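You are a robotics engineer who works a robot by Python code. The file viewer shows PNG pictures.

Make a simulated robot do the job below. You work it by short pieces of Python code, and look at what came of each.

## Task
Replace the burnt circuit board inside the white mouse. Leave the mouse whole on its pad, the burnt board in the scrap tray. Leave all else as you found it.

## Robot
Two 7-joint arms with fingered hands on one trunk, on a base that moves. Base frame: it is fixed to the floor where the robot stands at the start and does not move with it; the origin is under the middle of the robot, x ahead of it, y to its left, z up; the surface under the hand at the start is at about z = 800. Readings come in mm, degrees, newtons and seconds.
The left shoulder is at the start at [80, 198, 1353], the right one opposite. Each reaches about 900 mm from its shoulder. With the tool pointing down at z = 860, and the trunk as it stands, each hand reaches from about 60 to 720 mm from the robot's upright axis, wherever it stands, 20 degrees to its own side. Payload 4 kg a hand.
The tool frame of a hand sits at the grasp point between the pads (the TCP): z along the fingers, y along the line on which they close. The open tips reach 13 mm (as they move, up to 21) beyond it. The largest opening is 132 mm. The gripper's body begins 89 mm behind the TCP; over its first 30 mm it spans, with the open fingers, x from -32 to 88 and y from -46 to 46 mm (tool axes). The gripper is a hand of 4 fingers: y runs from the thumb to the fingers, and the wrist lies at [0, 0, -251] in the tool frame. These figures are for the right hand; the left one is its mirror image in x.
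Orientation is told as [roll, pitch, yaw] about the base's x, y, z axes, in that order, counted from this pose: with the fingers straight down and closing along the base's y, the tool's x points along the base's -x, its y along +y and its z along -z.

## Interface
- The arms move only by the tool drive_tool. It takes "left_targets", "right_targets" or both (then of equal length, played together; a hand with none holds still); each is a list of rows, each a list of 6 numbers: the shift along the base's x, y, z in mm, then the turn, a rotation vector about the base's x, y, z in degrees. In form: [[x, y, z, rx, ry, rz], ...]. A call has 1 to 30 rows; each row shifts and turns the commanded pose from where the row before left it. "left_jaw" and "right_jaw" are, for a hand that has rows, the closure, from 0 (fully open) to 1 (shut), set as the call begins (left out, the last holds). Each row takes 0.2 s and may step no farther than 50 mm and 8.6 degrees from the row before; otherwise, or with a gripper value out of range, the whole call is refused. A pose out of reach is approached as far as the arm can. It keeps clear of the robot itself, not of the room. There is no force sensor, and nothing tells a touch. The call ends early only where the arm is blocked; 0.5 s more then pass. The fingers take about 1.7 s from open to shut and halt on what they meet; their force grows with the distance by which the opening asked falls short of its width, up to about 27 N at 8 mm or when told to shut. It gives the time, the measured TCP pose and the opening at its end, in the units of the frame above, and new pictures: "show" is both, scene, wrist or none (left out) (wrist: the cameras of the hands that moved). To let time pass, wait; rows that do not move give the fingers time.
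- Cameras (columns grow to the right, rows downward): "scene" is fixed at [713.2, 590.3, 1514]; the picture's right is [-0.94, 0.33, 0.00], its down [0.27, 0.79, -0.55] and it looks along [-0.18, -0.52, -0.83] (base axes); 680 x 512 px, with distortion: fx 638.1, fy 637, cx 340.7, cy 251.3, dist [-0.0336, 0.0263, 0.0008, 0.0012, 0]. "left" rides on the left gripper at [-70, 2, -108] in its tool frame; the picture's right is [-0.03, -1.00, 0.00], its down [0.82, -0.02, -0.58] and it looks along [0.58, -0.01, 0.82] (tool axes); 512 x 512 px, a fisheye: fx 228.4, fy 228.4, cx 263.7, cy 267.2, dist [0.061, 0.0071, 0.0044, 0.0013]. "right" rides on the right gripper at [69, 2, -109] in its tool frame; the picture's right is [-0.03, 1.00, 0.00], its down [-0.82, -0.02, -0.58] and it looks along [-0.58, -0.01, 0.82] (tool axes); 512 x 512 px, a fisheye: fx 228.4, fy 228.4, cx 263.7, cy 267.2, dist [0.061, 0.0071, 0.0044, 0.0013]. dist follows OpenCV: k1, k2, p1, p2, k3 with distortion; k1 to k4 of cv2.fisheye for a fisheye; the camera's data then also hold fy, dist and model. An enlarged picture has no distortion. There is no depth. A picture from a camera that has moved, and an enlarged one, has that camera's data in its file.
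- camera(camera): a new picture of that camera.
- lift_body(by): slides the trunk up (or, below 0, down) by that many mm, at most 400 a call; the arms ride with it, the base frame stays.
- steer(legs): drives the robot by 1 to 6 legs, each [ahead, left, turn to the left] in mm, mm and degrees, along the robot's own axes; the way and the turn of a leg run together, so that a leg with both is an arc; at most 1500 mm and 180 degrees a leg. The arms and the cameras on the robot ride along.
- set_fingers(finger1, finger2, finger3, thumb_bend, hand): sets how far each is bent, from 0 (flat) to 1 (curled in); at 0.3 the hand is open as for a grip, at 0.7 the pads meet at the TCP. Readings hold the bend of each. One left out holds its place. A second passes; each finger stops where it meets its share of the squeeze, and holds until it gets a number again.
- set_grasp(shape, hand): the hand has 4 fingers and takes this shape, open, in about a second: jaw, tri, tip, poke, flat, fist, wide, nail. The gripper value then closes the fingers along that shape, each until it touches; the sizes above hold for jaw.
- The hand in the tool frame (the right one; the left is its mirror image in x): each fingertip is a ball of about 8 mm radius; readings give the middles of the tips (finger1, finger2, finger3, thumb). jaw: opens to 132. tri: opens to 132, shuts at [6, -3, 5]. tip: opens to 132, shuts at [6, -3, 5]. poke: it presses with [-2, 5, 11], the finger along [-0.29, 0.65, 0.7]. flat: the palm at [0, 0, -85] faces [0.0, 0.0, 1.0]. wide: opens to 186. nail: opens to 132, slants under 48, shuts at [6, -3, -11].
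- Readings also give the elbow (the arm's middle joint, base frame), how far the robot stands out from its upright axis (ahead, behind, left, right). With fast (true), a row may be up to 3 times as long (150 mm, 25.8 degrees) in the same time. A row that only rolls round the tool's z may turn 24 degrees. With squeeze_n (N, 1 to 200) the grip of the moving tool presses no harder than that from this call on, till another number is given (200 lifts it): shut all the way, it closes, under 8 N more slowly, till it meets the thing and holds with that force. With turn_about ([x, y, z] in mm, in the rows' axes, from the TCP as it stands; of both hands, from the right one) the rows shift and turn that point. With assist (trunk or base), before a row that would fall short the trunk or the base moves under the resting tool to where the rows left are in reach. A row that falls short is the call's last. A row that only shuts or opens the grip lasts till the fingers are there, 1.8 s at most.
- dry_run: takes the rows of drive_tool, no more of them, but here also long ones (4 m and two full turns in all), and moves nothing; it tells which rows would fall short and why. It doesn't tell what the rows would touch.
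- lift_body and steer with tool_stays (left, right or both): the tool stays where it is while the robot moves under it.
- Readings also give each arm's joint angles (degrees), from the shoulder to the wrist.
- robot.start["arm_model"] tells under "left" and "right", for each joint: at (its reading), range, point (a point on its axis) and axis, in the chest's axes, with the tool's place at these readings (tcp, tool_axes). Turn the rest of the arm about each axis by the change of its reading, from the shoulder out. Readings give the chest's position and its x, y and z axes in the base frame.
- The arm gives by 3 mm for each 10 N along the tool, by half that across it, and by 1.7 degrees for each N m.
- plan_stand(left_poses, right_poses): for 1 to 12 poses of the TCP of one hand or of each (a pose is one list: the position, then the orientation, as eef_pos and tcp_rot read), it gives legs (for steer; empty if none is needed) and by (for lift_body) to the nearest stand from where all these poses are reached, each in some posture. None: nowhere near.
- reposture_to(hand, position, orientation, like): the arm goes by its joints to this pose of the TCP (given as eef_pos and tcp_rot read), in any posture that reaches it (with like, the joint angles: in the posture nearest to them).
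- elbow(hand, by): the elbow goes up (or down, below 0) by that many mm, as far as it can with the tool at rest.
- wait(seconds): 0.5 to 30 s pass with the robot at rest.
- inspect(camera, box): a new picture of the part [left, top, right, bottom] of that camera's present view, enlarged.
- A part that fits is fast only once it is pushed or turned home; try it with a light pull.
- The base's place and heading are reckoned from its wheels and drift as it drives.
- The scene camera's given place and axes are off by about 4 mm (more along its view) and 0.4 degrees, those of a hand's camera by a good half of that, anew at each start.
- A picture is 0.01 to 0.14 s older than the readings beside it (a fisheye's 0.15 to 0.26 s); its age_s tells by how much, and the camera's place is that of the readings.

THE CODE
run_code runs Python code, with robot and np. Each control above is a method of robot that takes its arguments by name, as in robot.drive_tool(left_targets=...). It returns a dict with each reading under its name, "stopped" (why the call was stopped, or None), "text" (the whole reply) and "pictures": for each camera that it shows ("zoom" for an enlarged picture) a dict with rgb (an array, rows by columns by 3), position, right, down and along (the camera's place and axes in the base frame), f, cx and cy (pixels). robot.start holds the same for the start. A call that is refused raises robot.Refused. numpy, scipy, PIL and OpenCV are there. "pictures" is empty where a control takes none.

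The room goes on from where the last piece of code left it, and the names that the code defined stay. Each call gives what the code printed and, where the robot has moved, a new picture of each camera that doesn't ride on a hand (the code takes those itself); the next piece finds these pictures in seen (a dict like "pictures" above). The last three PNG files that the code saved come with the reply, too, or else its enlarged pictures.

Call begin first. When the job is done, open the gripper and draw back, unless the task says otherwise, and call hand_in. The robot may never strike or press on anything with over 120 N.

Request:
begin()

```text
The code runs in /workdir/runs/start0.
t: 0.0
left_eef_pos: [380.5, 256.4, 950.4]
left_tcp_rot: [0.0, 0.0, 0.0]
left_gripper_width: 131.9
left_shape: jaw
left_bend: [0.3, 0.3, 0.3, 0.3]
left_fingertips: [[-18.1, 74.6, 5.4], [18.6, 74.5, 4.8], [17.7, -73.8, 5.7], [-18.0, -74.0, 5.6]]
left_joint angles: [11.1, -39.1, 71.7, 83.6, 111.9, 157.2, -169.2]
left_elbow: [94.4, 199.6, 1099.4]
right_eef_pos: [502.0, -105.7, 908.8]
right_tcp_rot: [0.0, 0.0, 0.0]
right_gripper_width: 131.8
right_shape: jaw
right_bend: [0.3, 0.3, 0.3, 0.3]
right_fingertips: [[18.3, 73.7, 5.1], [-18.1, 73.9, 5.2], [-17.6, -73.4, 4.7], [17.5, -73.7, 5.5]]
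right_joint angles: [-12.3, 2.0, 35.1, 76.4, 118.3, 149.9, 40.6]
right_elbow: [214.8, -166.3, 1072.2]
trunk travel left (down, up): [-762.0, 78.0]
robot x, y, heading: [-1.1, -0.5, 0.0]
stands out: [563.0, 275.0, 340.0, 278.0]
chest position: [1.6, -0.9, 1352.7]
chest axes: [[1.0, 0.0, -0.0017], [0.0, 1.0, -0.0003], [0.0017, 0.0003, 1.0]]
at 0 s; pictures: scene
```

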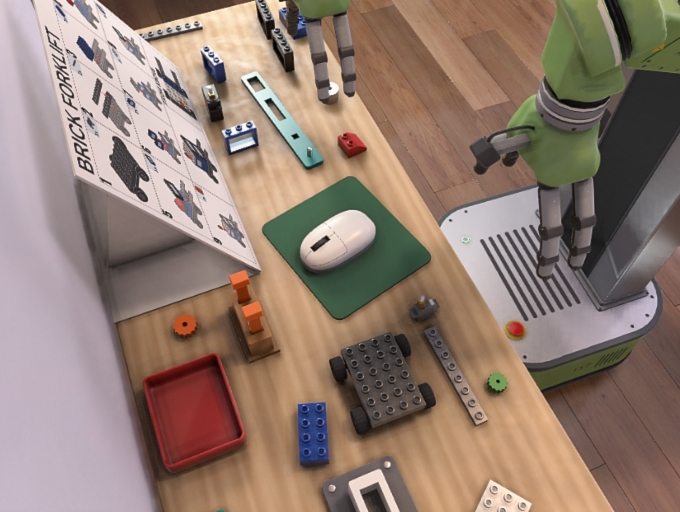

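```python
import json
print(robot.start.keys())
print(robot.start['arm_model'])
from PIL import Image
def save(p,name):
    Image.fromarray(np.asarray(p['rgb']).astype(np.uint8)).save(name)
for c in ['left','right']:
    r=robot.camera(camera=c)
    p=r['pictures'][c]
    print({k:v for k,v in p.items() if k!='rgb'})
    save(p,c+'.png')
r=robot.inspect(camera='scene',box=[240,160,440,330])
print(r['text'])
save(r['pictures']['zoom'],'z.png')
import os; print(os.listdir('.'))
```

```text
dict_keys(['stopped', 'text', 't', 'left_eef_pos', 'left_tcp_rot', 'left_gripper_width', 'left_shape', 'left_bend', 'left_fingertips', 'left_joint angles', 'left_elbow', 'right_eef_pos', 'right_tcp_rot', 'right_gripper_width', 'right_shape', 'right_bend', 'right_fingertips', 'right_joint angles', 'right_elbow', 'trunk travel left (down, up)', 'robot x, y, heading', 'stands out', 'chest position', 'chest axes', 'pictures', 'arm_model'])
{'left': {'at': [11.1, -39.12, 71.73, 83.62, 111.94, 157.25, -169.19], 'range': [[-107.0, 107.0], [-66.0, 124.0], [-26.0, 95.0], [2.0, 147.0], [-164.0, 164.0], [-164.0, 164.0], [-172.0, 172.0]], 'point': [[77.5, 197.1, 100.4], [77.7, 197.1, 0.3], [-26.1, 176.7, -130.1], [92.7, 200.0, -252.0], [194.3, 220.0, -241.0], [376.8, 255.8, -148.9], [376.9, 255.8, -218.9]], 'axis': [[-0.0017, -0.0003, 1.0], [0.1926, -0.9813, 0.0], [0.1926, -0.9813, 0.0], [0.1926, -0.9813, 0.0], [-0.8794, -0.1726, -0.4436], [-0.8518, 0.1625, 0.498], [-0.0026, -0.0001, 1.0]], 'slides': [False, False, False, False, False, False, False], 'tcp': [377.4, 255.8, -400.3], 'tool_axes': [[-1.0, 0.0002, -0.0026], [0.0002, 1.0, 0.0001], [0.0026, 0.0001, -1.0]]}, 'right': {'at': [-12.34, 2.0, 35.09, 76.44, 118.28, 149.89, 40.63], 'range': [[-107.0, 107.0], [-66.0, 124.0], [-26.0, 95.0], [2.0, 147.0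], [-164.0, 164.0], [-164.0, 164.0], [-172.0, 172.0]], 'point': [[77.5, -198.0, 100.3], [77.7, -198.0, 0.2], [83.7, -196.7, -167.6], [210.9, -168.8, -279.6], [312.4, -146.6, -273.5], [498.1, -106.0, -190.3], [498.3, -105.9, -260.3]], 'axis': [[0.0017, 0.0003, -1.0], [0.2138, -0.9769, 0.0], [0.2138, -0.9769, 0.0], [0.2138, -0.9769, 0.0], [0.8949, 0.1959, 0.4009], [0.6585, 0.5641, -0.4981], [0.0026, 0.0007, -1.0]], 'slides': [False, False, False, False, False, False, False], 'tcp': [498.7, -105.8, -441.7], 'tool_axes': [[-1.0, 0.0001, -0.0026], [0.0001, 1.0, 0.0007], [0.0026, 0.0007, -1.0]]}}
{'position': array([ 450.4,  257.7, 1060.2]), 'right': array([ 2.550e-02, -9.997e-01,  6.000e-04]), 'down': array([-0.8165, -0.0203,  0.577 ]), 'along': array([-0.5768, -0.0152, -0.8167]), 'f': 228.4, 'cx': 263.7, 'cy': 267.2, 'fy': 228.4, 'dist': array([0.061 , 0.0071, 0.0044, 0.0013]), 'model': 'fisheye', 'age_s': 0.258}
{'position': array([ 432.5, -104.4, 1016.9]), 'right': array([ 2.420e-02,  9.997e-01, -1.000e-04]), 'down': array([ 0.8163, -0.0197,  0.5773]), 'along': array([ 0.5771, -0.0141, -0.8165]), 'f': 228.4, 'cx': 263.7, 'cy': 267.2, 'fy': 228.4, 'dist': array([0.061 , 0.0071, 0.0044, 0.0013]), 'model': 'fisheye', 'age_s': 0.18}
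3.01 times; it has an f, cx and cy of its own
['now.json', '.link', '.new', '.mark', '.shown', 'z.png', 'printed.txt', 'left.png', 'pics', 'right.png']
at 0 s; pictures: left.png, right.png, z.png
```

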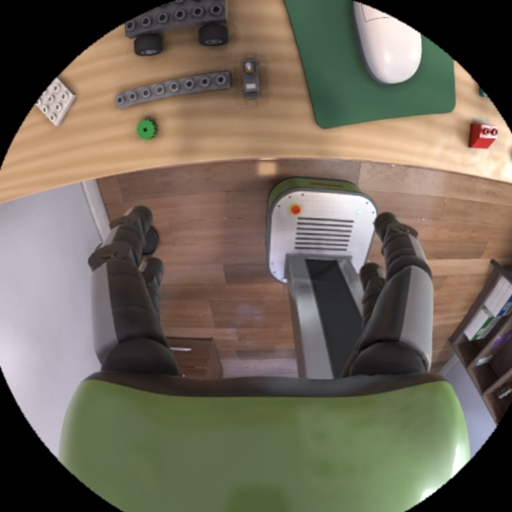

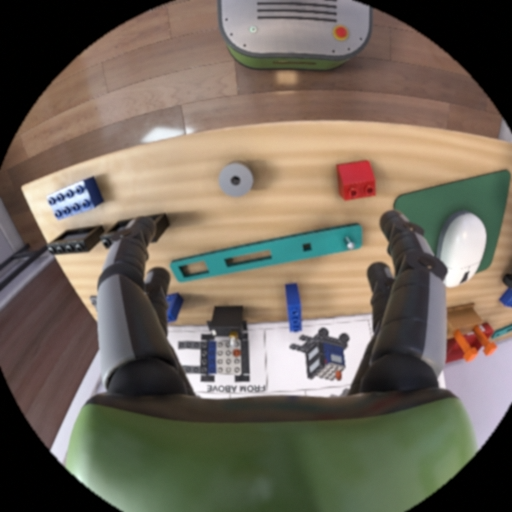

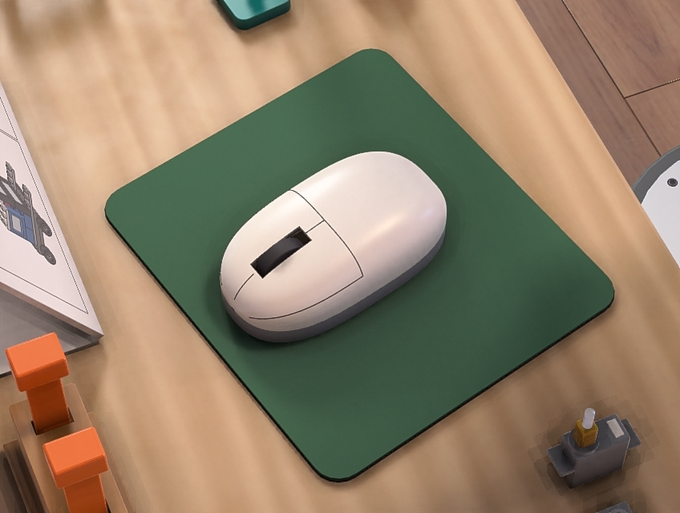

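```python
def zoom(cam,box,name):
    r=robot.inspect(camera=cam,box=box)
    p=r['pictures']['zoom']; save(p,name); return p
zoom('scene',[130,250,330,400],'a.png')
zoom('scene',[300,380,560,512],'b.png')
zoom('scene',[130,0,400,190],'c.png')
print({k:v for k,v in robot.start['pictures']['scene'].items() if k!='rgb'})
```

```text
{'position': array([ 713.2,  590.3, 1514. ]), 'right': array([-0.9449,  0.3272,  0.    ]), 'down': array([ 0.2725,  0.7868, -0.5539]), 'along': array([-0.1812, -0.5234, -0.8326]), 'f': 638.1, 'cx': 340.7, 'cy': 251.3, 'fy': 637.0, 'dist': array([-0.0336,  0.0263,  0.0008,  0.0012,  0.    ]), 'model': 'radial', 'age_s': 0.078}
at 0 s; pictures: a.png, b.png, c.png
```

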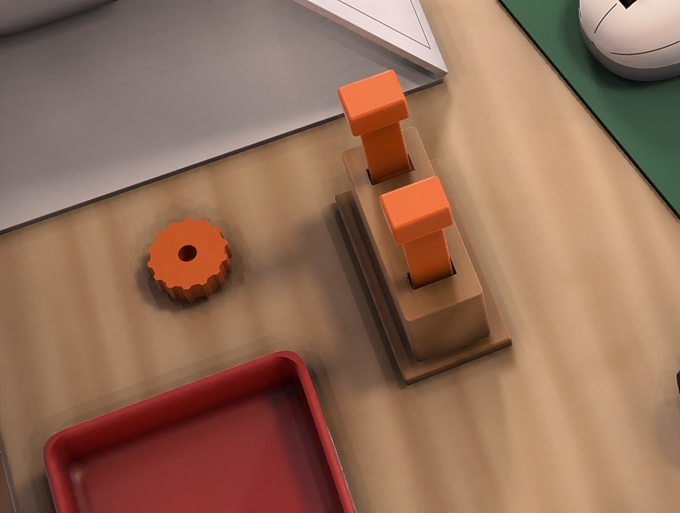

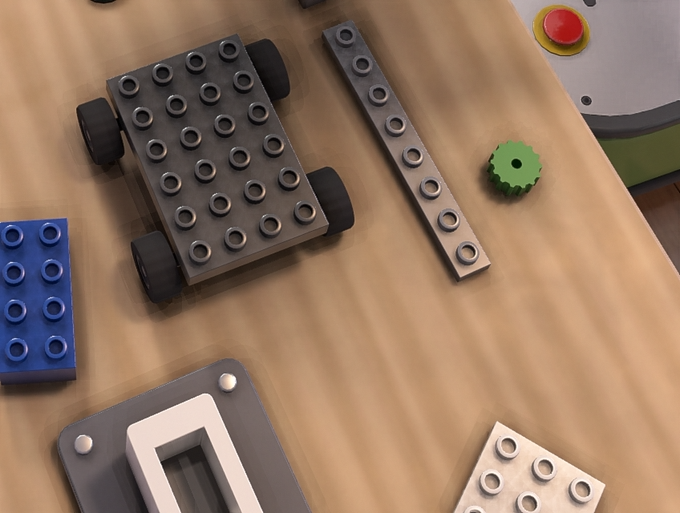

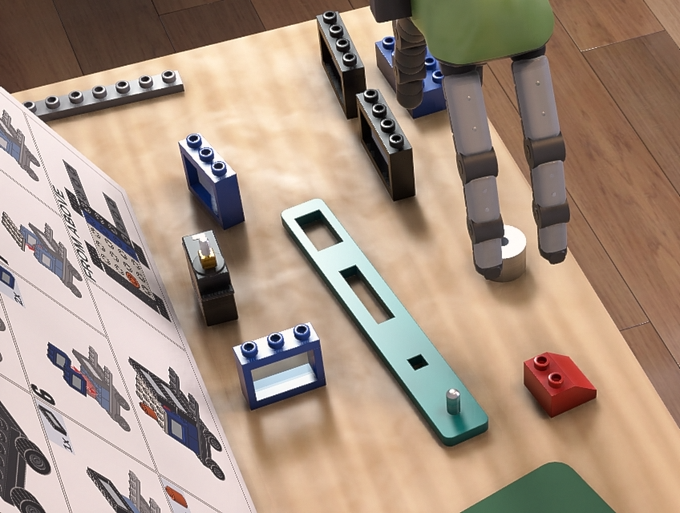

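```python
import cv2, time
from scipy.spatial.transform import Rotation as Rot
np.set_printoptions(precision=1,suppress=True,linewidth=160)
R0=np.diag([-1.,1,-1])
def rpy2R(r): return Rot.from_euler('xyz',r,degrees=True).as_matrix()@R0
def R2rpy(R): return Rot.from_matrix(R@R0.T).as_euler('xyz',degrees=True)
def ray(p,u,v):
    fy=p.get('fy',p['f'])
    K=np.array([[p['f'],0,p['cx']],[0,fy,p['cy']],[0,0,1.]])
    pt=np.array([[[u,v]]],float)
    m=p.get('model')
    if m=='fisheye':
        x=(u-p['cx'])/p['f'];y=(v-p['cy'])/fy;td=np.hypot(x,y);k=p['dist'];t=td
        for i in range(30): t=td/(1+k[0]*t**2+k[1]*t**4+k[2]*t**6+k[3]*t**8)
        d=np.array([np.sin(t)*x/max(td,1e-9),np.sin(t)*y/max(td,1e-9),np.cos(t)])
    elif m=='radial':
        q=cv2.undistortPoints(pt,K,np.array(p['dist']))[0,0]; d=np.array([q[0],q[1],1])
    else: d=np.array([(u-p['cx'])/p['f'],(v-p['cy'])/fy,1])
    w=d[0]*np.array(p['right'])+d[1]*np.array(p['down'])+d[2]*np.array(p['along'])
    return np.array(p['position'],float),w/np.linalg.norm(w)
def onz(p,u,v,z=800):
    o,d=ray(p,u,v); return o+d*(z-o[2])/d[2]
def proj(p,X):
    X=np.array(X,float)-np.array(p['position'])
    c=np.array([X@p['right'],X@p['down'],X@p['along']]); fy=p.get('fy',p['f']); m=p.get('model')
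    if m=='fisheye':
        r=np.hypot(c[0],c[1]);t=np.arctan2(r,c[2]);k=p['dist'];td=t*(1+k[0]*t**2+k[1]*t**4+k[2]*t**6+k[3]*t**8)
        return np.array([p['cx']+p['f']*td*c[0]/max(r,1e-9),p['cy']+fy*td*c[1]/max(r,1e-9)])
    if m=='radial':
        K=np.array([[p['f'],0,p['cx']],[0,fy,p['cy']],[0,0,1.]])
        return cv2.projectPoints(c.reshape(1,3),np.zeros(3),np.zeros(3),K,np.array(p['dist']))[0][0,0]
    return np.array([p['cx']+p['f']*c[0]/c[2],p['cy']+fy*c[1]/c[2]])
def tri(*obs):
    A=np.zeros((3,3));b=np.zeros(3);rs=[]
    for p,u,v in obs:
        o,d=ray(p,u,v);M=np.eye(3)-np.outer(d,d);A+=M;b+=M@o;rs.append((o,M))
    X=np.linalg.solve(A,b)
    return X,[round(float(np.linalg.norm(M@(X-o))),2) for o,M in rs]
S0=robot.start['pictures']['scene']
for n,(u,v,z) in dict(mouse=(338,240,820),padA=(352,177,802),padB=(431,258,802),padC=(339,319,802),padD=(262,229,802),tool1=(239,279,870),tool2=(253,311,870),tray=(194,412,810),fix=(372,495,820),easel=(260,271,800),easel2=(117,321,800),edge=(610,508,800),edge2=(440,225,800),back=(165,508,800)).items():
    print(n,onz(S0,u,v,z))
ST={'r':robot.start}
def upd(r):
    ST['r']=r; return r
def pose(h):
    r=ST['r']; return np.array(r[h+'_eef_pos'],float),rpy2R(r[h+'_tcp_rot'])
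CMD={h:pose(h) for h in ['left','right']}
def rows_to(p0,Ra,p1,Rb,step=40,rstep=7.5,n=None):
    d=np.array(p1,float)-p0; rv=Rot.from_matrix(Rb@Ra.T).as_rotvec(degrees=True)
    if n is None: n=max(1,int(np.ceil(max(np.linalg.norm(d)/step,np.linalg.norm(rv)/rstep))))
    return [[float(x) for x in np.r_[d/n,rv/n]] for i in range(n)]
print(robot.dry_run(left_targets=rows_to(*CMD['left'],[560,480,1050],rpy2R([0,-35,0])))['text'])
```

```text
mouse [559.7 135.9 820. ]
padA [500.2  25.3 802. ]
padB [448.2 192.2 802. ]
padC [593.6 238.4 802. ]
padD [648.3  72.5 802. ]
tool1 [699.3 183.3 870. ]
tool2 [694.6 230.2 870. ]
tray [789.9 301.  810. ]
fix [631.6 454.  820. ]
easel [668.5 136.2 800. ]
easel2 [858.4 148.9 800. ]
edge [394.5 546.1 800. ]
edge2 [413.8 145.  800. ]
back [842.5 390.9 800. ]
every row is in reach
left fingertips at the last pose, as now bent (base frame): [[576.0, 554.0, 1058.0], [547.0, 554.0, 1037.0], [547.0, 406.0, 1037.0], [576.0, 406.0, 1058.0]]
at 0 s; pictures: scene
```

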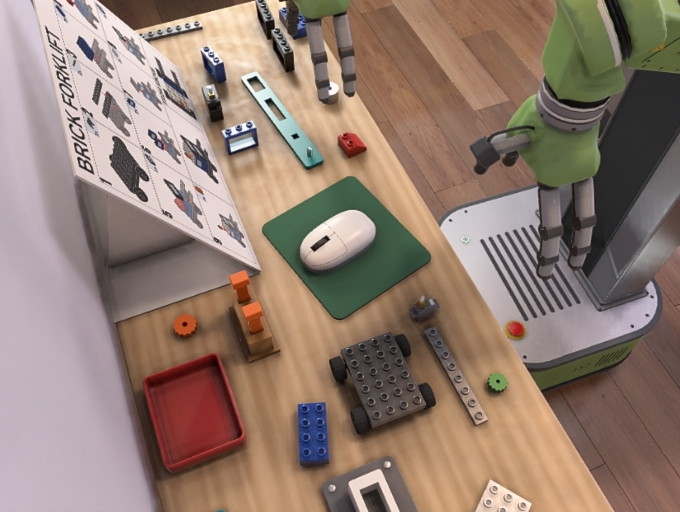

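```python
def status(h=None):
    r=ST['r']
    for k in ([h] if h else ['left','right']):
        print(k,'pos',np.array(r[k+'_eef_pos']),'rot',np.array(r[k+'_tcp_rot']),'w',r[k+'_gripper_width'],'| cmd',CMD[k][0],R2rpy(CMD[k][1]),'t',r['t'])
def apply(h,rows):
    p,R=CMD[h]
    for w in rows:
        p=p+np.array(w[:3]);R=Rot.from_rotvec(w[3:],degrees=True).as_matrix()@R
    CMD[h]=(p,R)
def drive(h,rows,jaw=None,**kw):
    r=None
    for i in range(0,len(rows),30):
        a={h+'_targets':rows[i:i+30]}
        if jaw is not None: a[h+'_jaw']=jaw
        r=upd(robot.drive_tool(**a,**kw))
        if r['stopped']:
            print('STOPPED',r['stopped']); print(r['text'][:600]); CMD[h]=pose(h); return r
        apply(h,rows[i:i+30])
    return r
def go(h,p=None,rot=None,jaw=None,step=40,rstep=7.5,n=None,quiet=False,**kw):
    p0,Ra=CMD[h]
    Rb=Ra if rot is None else (np.array(rot) if np.shape(rot)==(3,3) else rpy2R(rot))
    r=drive(h,rows_to(p0,Ra,p0 if p is None else p,Rb,step,rstep,n),jaw,**kw)
    if not quiet: status(h)
    return r
def cam(c,name=None):
    r=robot.camera(camera=c); p=r['pictures'][c]
    if name: save(p,name)
    return p
r=go('left',[560,480,1050],[0,-35,0])
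print(r['text'])
L1=cam('left','a.png')
```

```text
left pos [ 557.7  480.7 1050.7] rot [  0.  -34.8  -0.2] w 131.9 | cmd [ 560.  480. 1050.] [  0. -35.   0.] t 2.7
t: 2.7
left_eef_pos: [557.7, 480.7, 1050.7]
left_tcp_rot: [0.0, -34.8, -0.2]
left_gripper_width: 131.9
left_shape: jaw
left_bend: [0.3, 0.3, 0.3, 0.3]
left_fingertips: [[-18.1, 74.6, 5.4], [18.6, 74.5, 4.8], [17.7, -73.8, 5.7], [-18.0, -74.0, 5.6]]
left_joint angles: [40.4, -0.9, 57.9, 65.3, 163.6, 115.3, -161.8]
left_elbow: [198.0, 300.9, 1126.0]
right_eef_pos: [501.8, -103.8, 909.6]
right_tcp_rot: [-0.1, 0.1, 0.0]
right_gripper_width: 131.8
right_shape: jaw
right_bend: [0.3, 0.3, 0.3, 0.3]
right_fingertips: [[18.3, 73.7, 5.1], [-18.1, 73.9, 5.2], [-17.6, -73.4, 4.7], [17.5, -73.7, 5.5]]
right_joint angles: [-12.3, 3.2, 32.2, 78.5, 117.6, 150.7, 40.0]
right_elbow: [213.8, -167.5, 1072.1]
left joints allow a turn about the tool's z of: [10.0, -330.0]
trunk travel left (down, up): [-762.0, 78.0]
robot x, y, heading: [-1.1, -0.5, 0.0]
stands out: [588.0, 275.0, 564.0, 277.0]
chest position: [3.1, 2.1, 1354.9]
chest axes: [[1.0, 0.0, -0.0024], [0.0, 1.0, -0.0013], [0.0024, 0.0013, 1.0]]
at 3 s; pictures: scene, a.png
```

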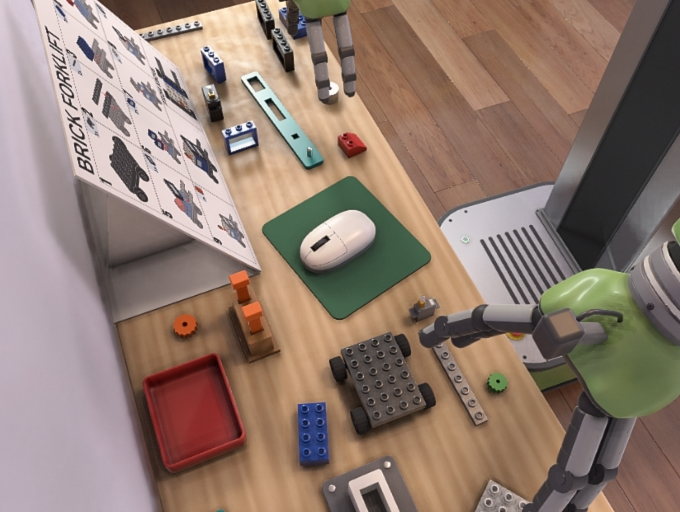

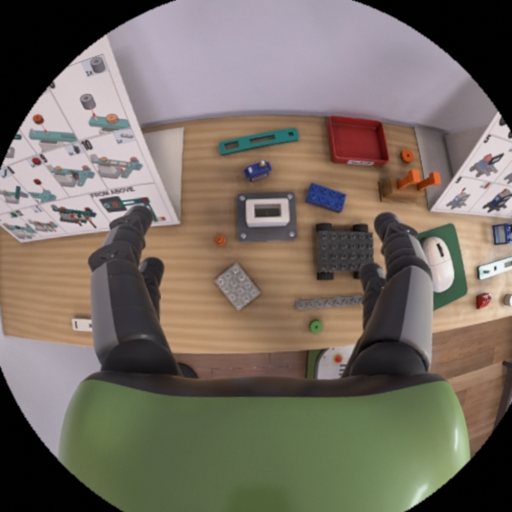

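```python
zoom('left',[200,110,350,260],'a.png')
zoom('left',[0,230,200,380],'b.png')
zoom('left',[320,100,480,260],'c.png')
```

```text
at 3 s; pictures: a.png, b.png, c.png
```

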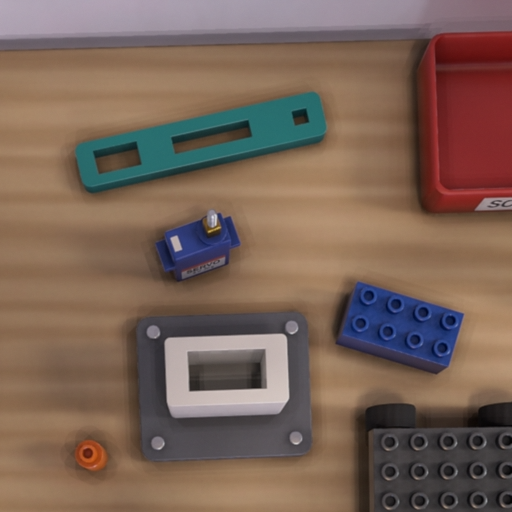

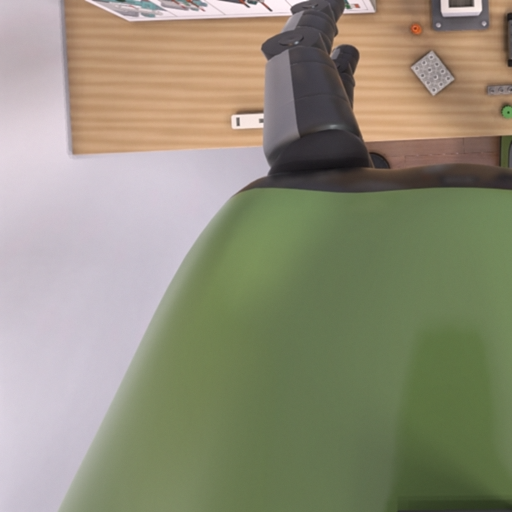

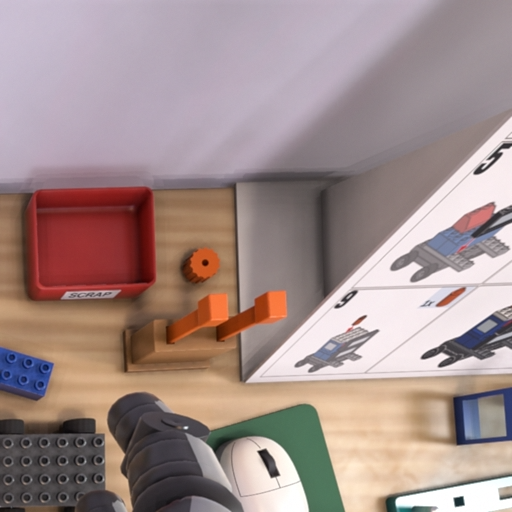

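```python
print(onz(L1,85,325),onz(L1,10,240),onz(L1,3,335),onz(L1,180,222))
r=go('left',[430,680,1080],[0,-25,20])
L2=cam('left','a.png')
print(r['text'])
```

```text
[426.7 836.6 800. ] [ 605.5 1099.8  800. ] [ 361.5 1152.4  800. ] [626.  624.3 800. ]
left pos [ 428.7  678.3 1081. ] rot [ -0.4 -25.   20.2] w 131.9 | cmd [ 430.  680. 1080.] [  0. -25.  20.] t 4.7
t: 4.7
left_eef_pos: [428.7, 678.3, 1081.0]
left_tcp_rot: [-0.4, -25.0, 20.2]
left_gripper_width: 131.9
left_shape: jaw
left_bend: [0.3, 0.3, 0.3, 0.3]
left_fingertips: [[-18.1, 74.6, 5.4], [18.6, 74.5, 4.8], [17.7, -73.8, 5.7], [-18.0, -74.0, 5.6]]
left_joint angles: [61.1, 19.2, 55.3, 46.0, 152.6, 125.5, -169.1]
left_elbow: [190.1, 395.4, 1187.2]
right_eef_pos: [502.2, -104.0, 909.2]
right_tcp_rot: [0.0, 0.1, 0.0]
right_gripper_width: 131.8
right_shape: jaw
right_bend: [0.3, 0.3, 0.3, 0.3]
right_fingertips: [[18.3, 73.7, 5.1], [-18.1, 73.9, 5.2], [-17.6, -73.4, 4.7], [17.5, -73.7, 5.5]]
right_joint angles: [-12.2, 3.3, 31.9, 78.4, 117.9, 150.4, 40.1]
right_elbow: [213.8, -167.5, 1072.1]
left joints allow a turn about the tool's z of: [0.0, -350.0]
trunk travel left (down, up): [-762.0, 78.0]
robot x, y, heading: [-1.1, -0.5, 0.0]
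stands out: [564.0, 275.0, 768.0, 276.0]
chest position: [2.6, 2.5, 1355.0]
chest axes: [[1.0, 0.0, -0.002], [0.0, 1.0, -0.0015], [0.002, 0.0015, 1.0]]
at 5 s; pictures: scene, a.png
```

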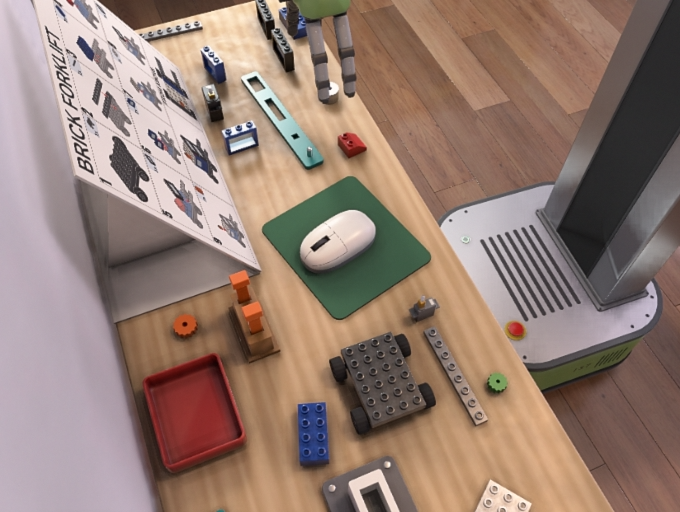

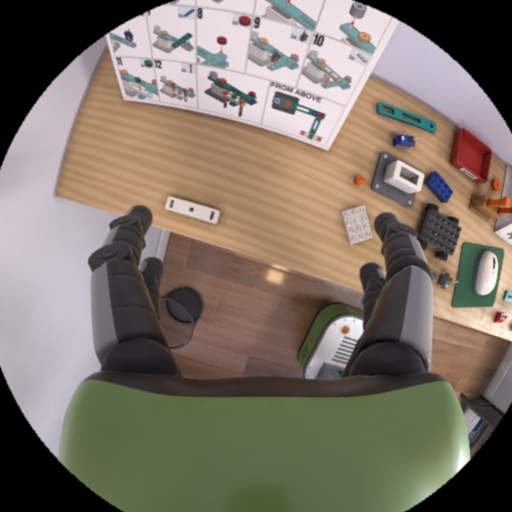

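```python
zoom('left',[150,170,240,260],'a.png')
zoom('right',[20,130,260,370],'b.png')
r=go('left',[430,450,1100],[0,10,20])
L3=cam('left','c.png')
```

```text
left pos [ 432.4  519.8 1093.8] rot [ 0.1 -0.4 20.2] w 131.9 | cmd [ 430.  450. 1100.] [ 0. 10. 20.] t 6.2
at 6 s; pictures: scene, a.png, b.png, c.png
```

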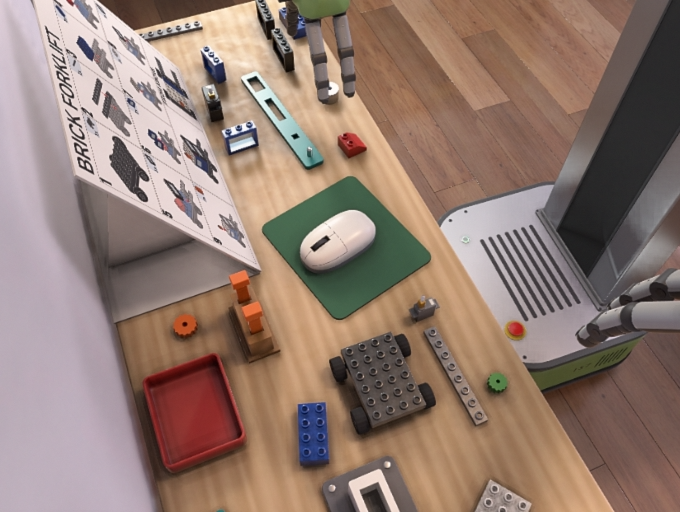

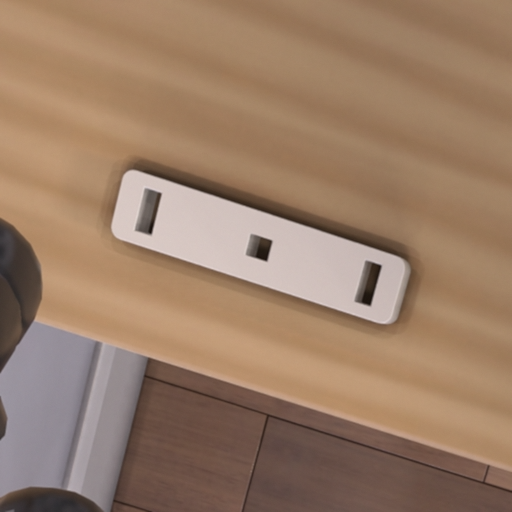

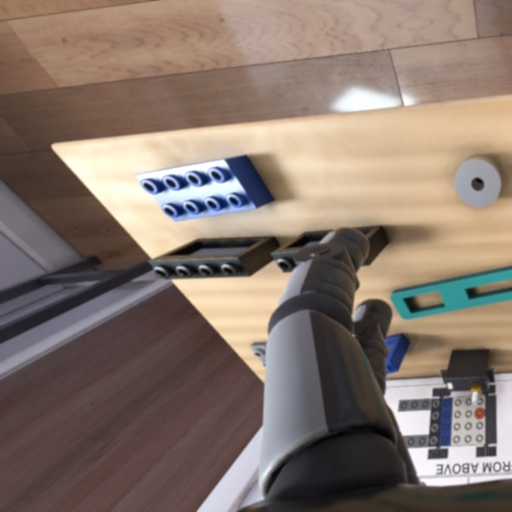

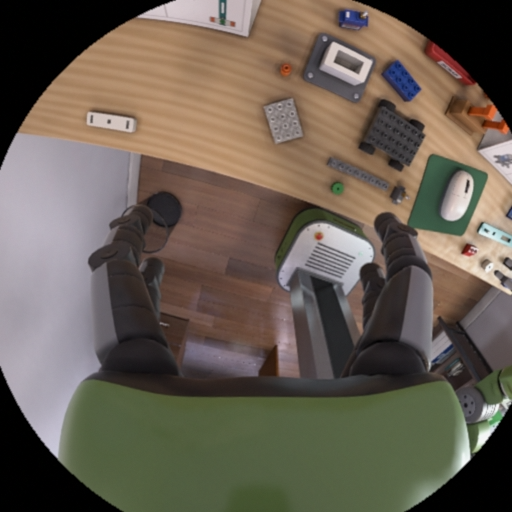

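```python
print(r['text'])
CMD['left']=pose('left')
def drive(h,rows,jaw=None,tol=8,**kw):
    r=None
    for i in range(0,len(rows),30):
        a={h+'_targets':rows[i:i+30]}
        if jaw is not None: a[h+'_jaw']=jaw
        r=upd(robot.drive_tool(**a,**kw))
        apply(h,rows[i:i+30])
        p,R=pose(h)
        e=np.linalg.norm(p-CMD[h][0]); er=np.degrees(Rot.from_matrix(R@CMD[h][1].T).magnitude())
        extra=[l for l in r['text'].split('\n') if not any(l.startswith(k) for k in ['t:','left_','right_','trunk travel','robot x','stands out','chest ','left joints','right joints'])]
        if extra: print('TEXT:',extra)
        if r['stopped'] or e>tol or er>4:
            print('SHORT/STOPPED',r['stopped'],round(e,1),round(er,1)); CMD[h]=pose(h); r['short']=True; return r
    return r
zoom('left',[120,270,320,400],'a.png')
zoom('left',[380,270,512,420],'b.png')
```

```text
t: 6.2
left_eef_pos: [432.4, 519.8, 1093.8]
left_tcp_rot: [0.1, -0.4, 20.2]
left_gripper_width: 131.9
left_shape: jaw
left_bend: [0.3, 0.3, 0.3, 0.3]
left_fingertips: [[-18.1, 74.6, 5.4], [18.6, 74.5, 4.8], [17.7, -73.8, 5.7], [-18.0, -74.0, 5.6]]
left_joint angles: [42.6, 5.5, 91.8, 16.5, 119.0, 149.1, -173.6]
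left_elbow: [213.1, 318.3, 1256.4]
left hand out of reach, approached as far as the arm can: row 5 (row 5: joint 3, 7 at its end (1 is at the shoulder); short by 31.0 mm and 4.0 degrees)
right_eef_pos: [502.1, -103.7, 909.2]
right_tcp_rot: [0.0, 0.1, 0.0]
right_gripper_width: 131.8
right_shape: jaw
right_bend: [0.3, 0.3, 0.3, 0.3]
right_fingertips: [[18.3, 73.7, 5.1], [-18.1, 73.9, 5.2], [-17.6, -73.4, 4.7], [17.5, -73.7, 5.5]]
right_joint angles: [-12.4, 7.0, 23.1, 83.5, 118.0, 150.2, 40.4]
right_elbow: [213.0, -169.0, 1069.6]
left joints allow a turn about the tool's z of: [0.0, -350.0]
trunk travel left (down, up): [-762.0, 78.0]
robot x, y, heading: [-1.1, -0.5, 0.0]
stands out: [564.0, 275.0, 607.0, 277.0]
chest position: [3.0, 0.8, 1366.8]
chest axes: [[1.0, 0.0001, -0.0023], [-0.0001, 1.0, -0.0011], [0.0023, 0.0011, 1.0]]
at 6 s; pictures: a.png, b.png
```

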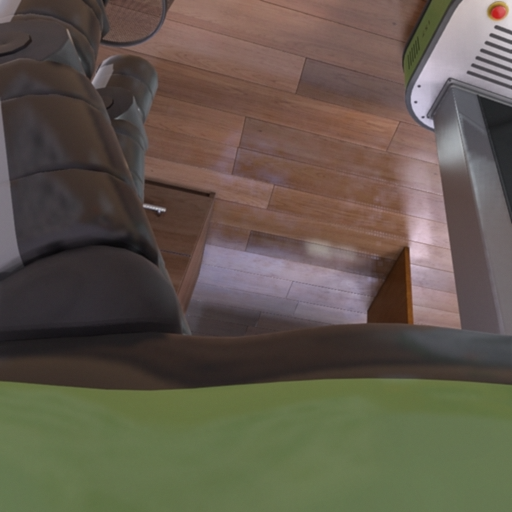

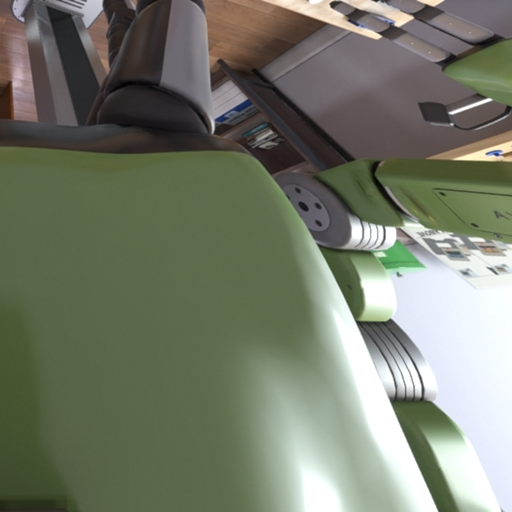

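```python
CMD['right']=pose('right')
go('right',[480,-150,1030])
rows=rows_to(*CMD['right'],[330,-520,1150],rpy2R([0,-40,-80]))
print(robot.dry_run(right_targets=rows)['text'])
```

```text
right pos [ 480.8 -152.6 1031. ] rot [0.  0.1 0. ] w 131.8 | cmd [ 480. -150. 1030.] [0.  0.1 0. ] t 8.1
every row is in reach
right fingertips at the last pose, as now bent (base frame): [[400.0, -498.0, 1135.0], [405.0, -525.0, 1158.0], [259.0, -551.0, 1159.0], [254.0, -524.0, 1135.0]]
at 8 s; pictures: scene
```

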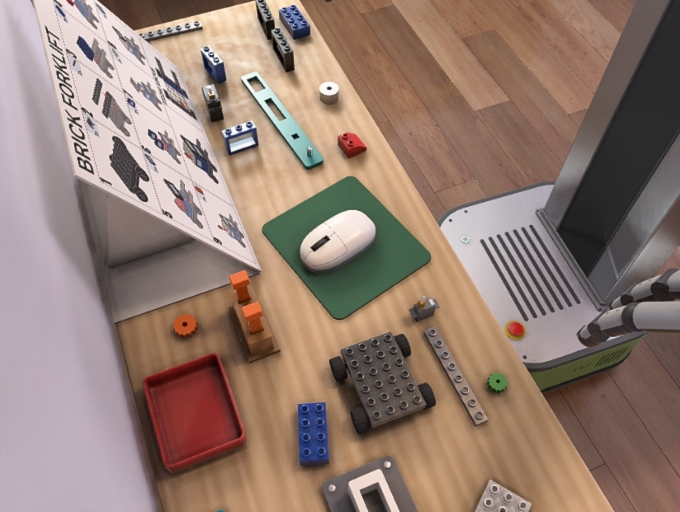

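```python
r=drive('right',rows); status('right')
R1=cam('right','a.png')
Image.fromarray(R1['rgb']).rotate(180).resize((1024,1024),Image.LANCZOS).save('a.png')
print(R1['position'],R1['along'])
```

```text
TEXT: ["right hand out of reach, approached as far as the arm can: row 5 (row 5: the arm would meet the robot's body; short by 18.0 mm and 4.0 degrees)"]
SHORT/STOPPED None 258.1 55.1
right pos [ 423.9 -291.5 1075.2] rot [ -7.1 -14.4 -27.8] w 131.8 | cmd [ 423.9 -291.5 1075.2] [ -7.1 -14.4 -27.8] t 9.7
[ 347.4 -233.8 1162.2] [ 0.6 -0.5 -0.6]
at 10 s; pictures: scene, a.png
```

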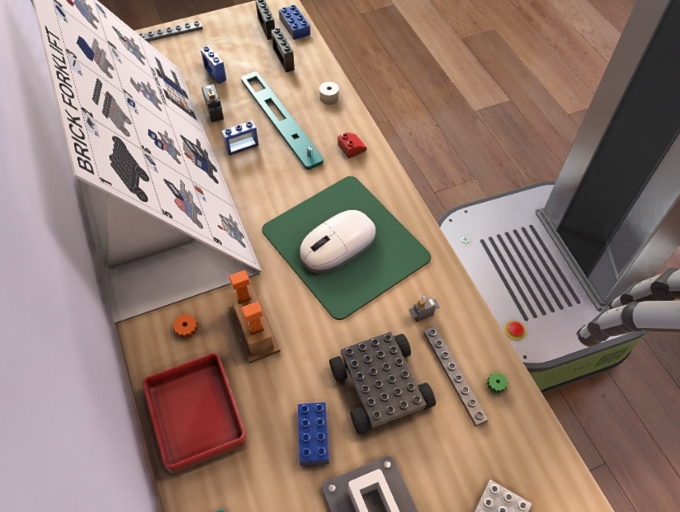

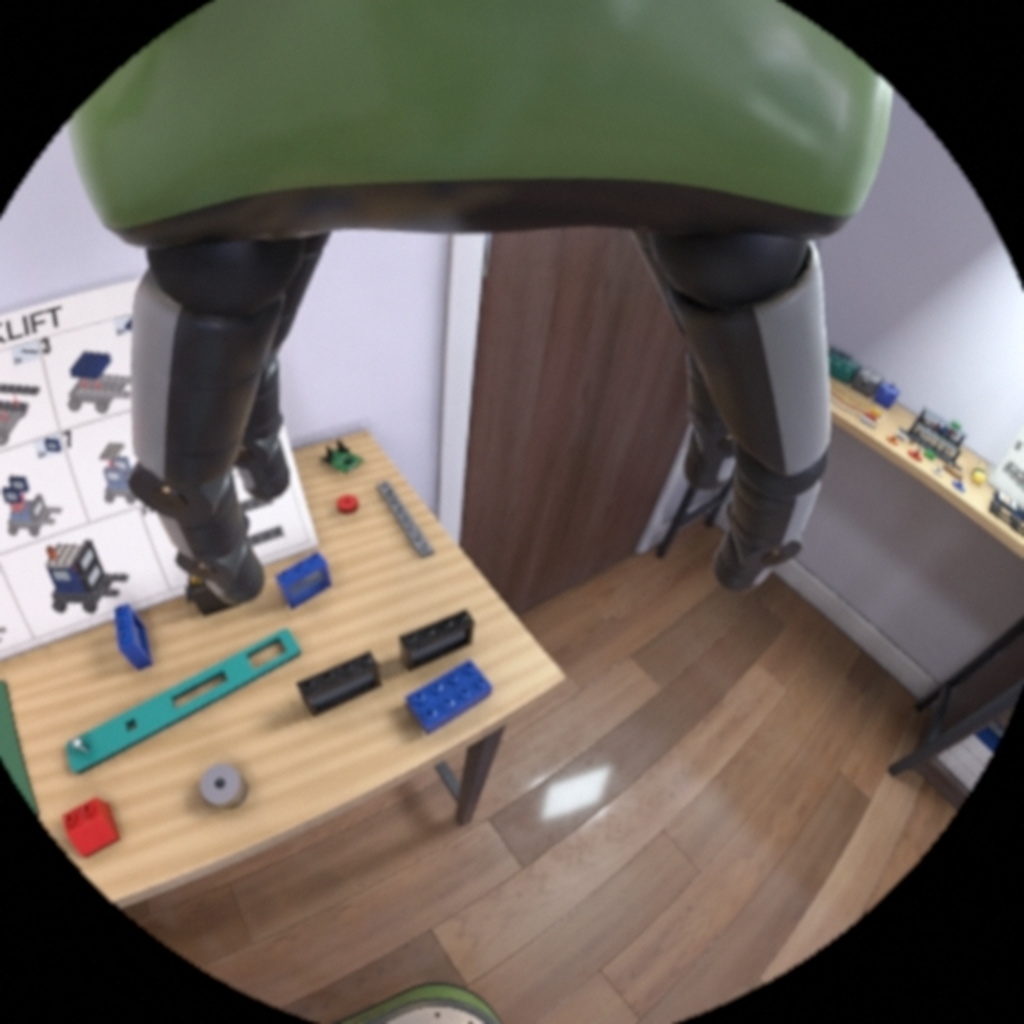

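```python
def zoomr(cam_,box,name,rot=180,scale=1):
    p=robot.inspect(camera=cam_,box=[int(round(b)) for b in box])['pictures']['zoom']
    im=Image.fromarray(np.asarray(p['rgb']).astype(np.uint8)).rotate(rot)
    if scale!=1: im=im.resize((int(im.width*scale),int(im.height*scale)),Image.BICUBIC)
    im.save(name); return p
zoomr('right',[315,255,365,305],'a.png')
zoomr('right',[0,230,120,350],'b.png')
print(onz(R1,340,282,805),onz(R1,337,259,805),onz(R1,326,295),onz(R1,228,171),onz(R1,353,238))
```

```text
[ 820.9 -336.4  805. ] [ 734.  -317.8  805. ] [ 870.7 -391.3  800. ] [ 447.7 -415.5  800. ] [ 690.5 -267.4  800. ]
at 10 s; pictures: a.png, b.png
```

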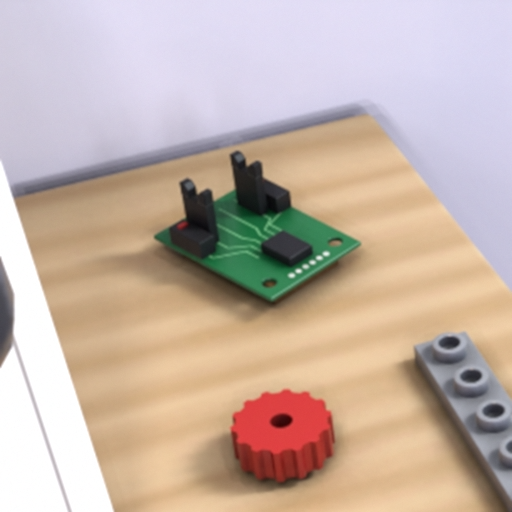

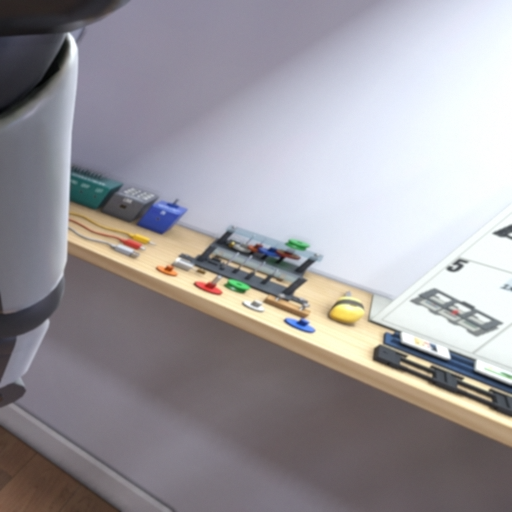

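```python
zoom('scene',[285,200,395,282],'a.png')
zoom('scene',[195,265,325,365],'b.png')
print(robot.dry_run(left_targets=rows_to(*CMD['left'],[520,250,980],rpy2R([0,-25,0])))['text'])
```

```text
every row is in reach
left fingertips at the last pose, as now bent (base frame): [[537.0, 324.0, 984.0], [504.0, 324.0, 969.0], [504.0, 176.0, 969.0], [536.0, 176.0, 984.0]]
at 10 s; pictures: scene, a.png, b.png
```

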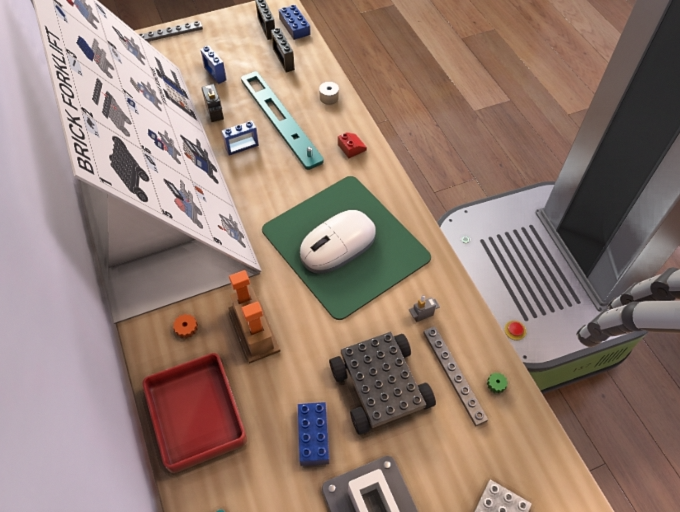

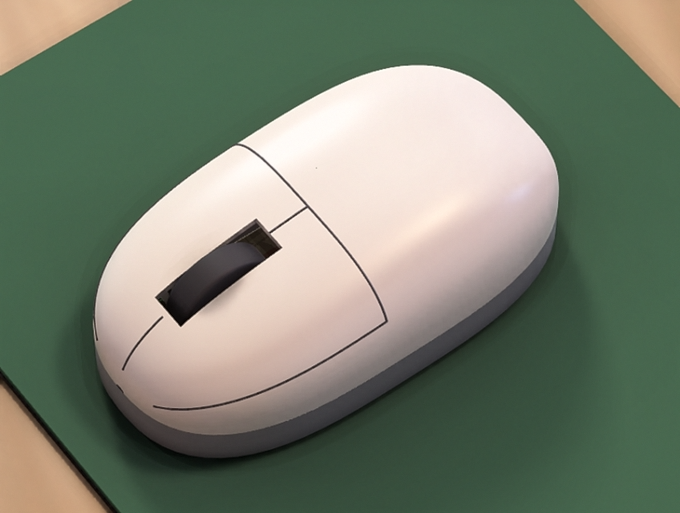

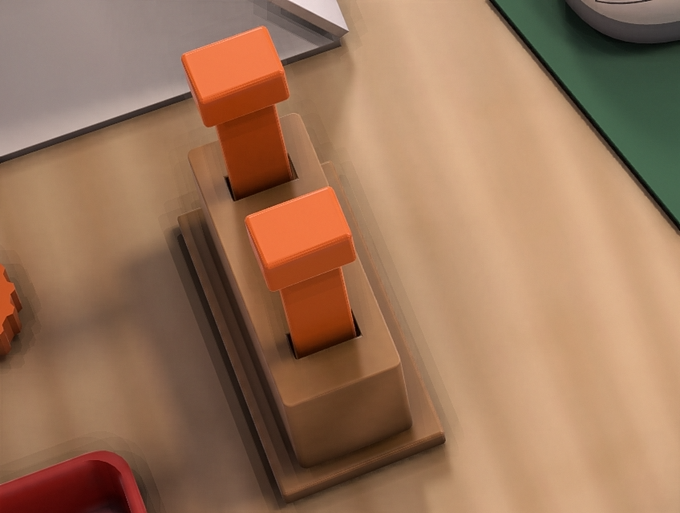

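```python
go('left',[520,250,980],[0,-25,0])
go('left',[520,140,920],[0,-25,0])
L4=cam('left','a.png')
def zat(c,X,half,name,rot=0,p=None,scale=1):
    if p is None: p=cam(c)
    u,v=proj(p,X); H,W=p['rgb'].shape[:2]
    hw=half*W/H
    u=min(max(u,hw),W-hw); v=min(max(v,half),H-half)
    return zoomr(c,[u-hw,v-half,u+hw,v+half],name,rot,scale)
Z1=zat('left',[560,136,820],80,'b.png',p=L4,scale=1.5)
```

```text
left pos [516.7 248.8 981.3] rot [ -0.1 -24.8  -0.2] w 131.9 | cmd [520. 250. 980.] [  0. -25.  -0.] t 12.2
left pos [519.3 138.8 922.4] rot [  0.  -24.9  -0.1] w 131.9 | cmd [520. 140. 920.] [ -0. -25.   0.] t 13.4
at 13 s; pictures: scene, a.png, b.png
```

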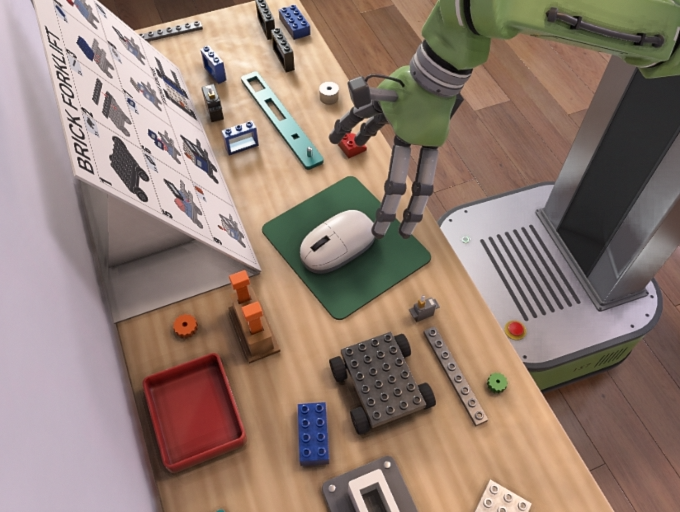

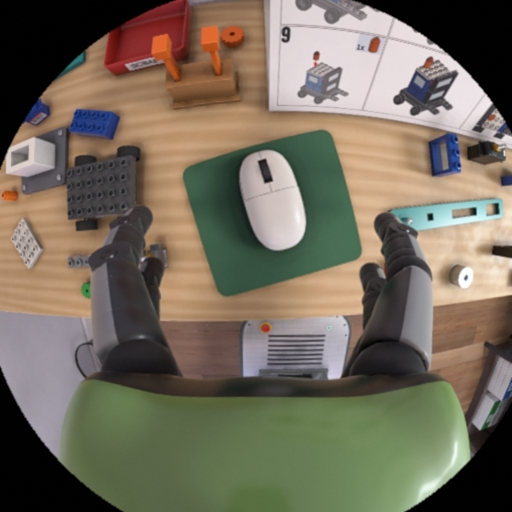

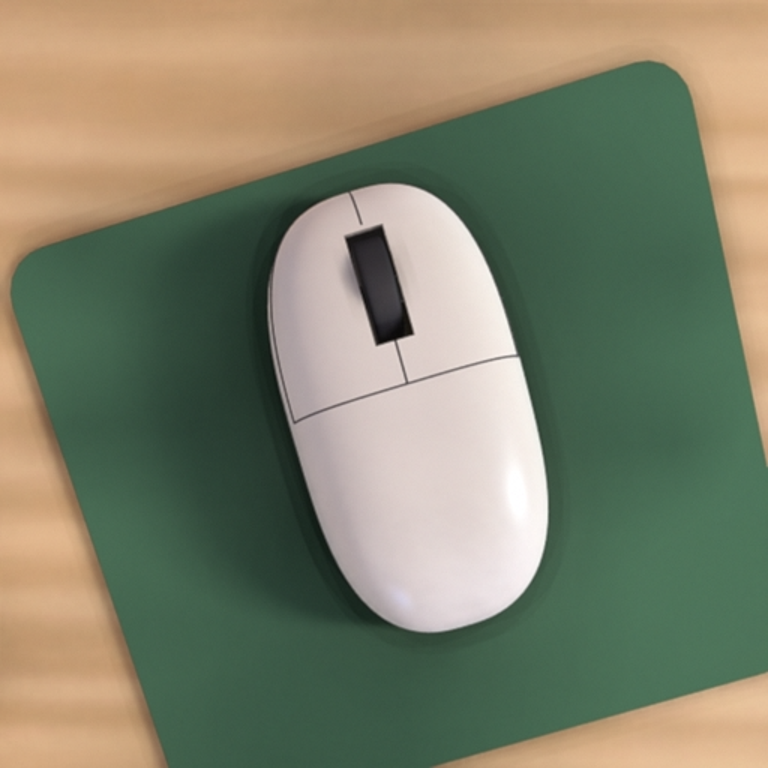

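```python
SZ=robot.inspect(camera='scene',box=[285,200,395,282])['pictures']['zoom']
pts={'fl':((345,237),(181,326)),'fr':((384,224),(155,298)),'rl':((376,345),(282,249)),'rr':((414,334),(258,219)),'T':((408,383),(308,207)),'Lc':((294,422),(387,321))}
np.set_printoptions(precision=2)
for k,(a,b) in pts.items():
    print(k,tri((Z1,a[0]/1.5,a[1]/1.5),(SZ,*b)))
for n,(u,v) in dict(a=(184,168),b=(329,129),c=(362,256),d=(221,296)).items(): print(n,onz(L4,u,v,803))
for (u,v) in [(350,190),(465,630),(294,422),(520,356)]: print(onz(Z1,u/1.5,v/1.5,815))
go('left',[520,140,900],[0,0,0])
L5=cam('left','a.png')
Z2=zat('left',[560,136,820],70,'b.png',p=L5,scale=1.5)
```

```text
fl (array([598.21, 146.7 , 826.62]), [2.37, 2.37])
fr (array([601.15, 138.11, 826.63]), [2.36, 2.36])
rl (array([573.83, 139.43, 833.37]), [2.77, 2.77])
rr (array([576.24, 131.17, 834.45]), [2.67, 2.67])
T (array([565.65, 132.21, 835.14]), [2.82, 2.82])
Lc (array([557.5 , 158.1 , 824.02]), [3.23, 3.23])
a [600.65 227.7  803.  ]
b [649.71  66.98 803.  ]
c [506.07  23.05 803.  ]
d [455.94 185.1  803.  ]
[613.82 144.7  815.  ]
[511.62 113.79 815.  ]
[561.39 157.38 815.  ]
[577.92 103.19 815.  ]
left pos [518.5 140.5 901. ] rot [-0.2  0.3 -0.1] w 131.9 | cmd [520. 140. 900.] [ 0.  0. -0.] t 14.8
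at 15 s; pictures: scene, a.png, b.png
```

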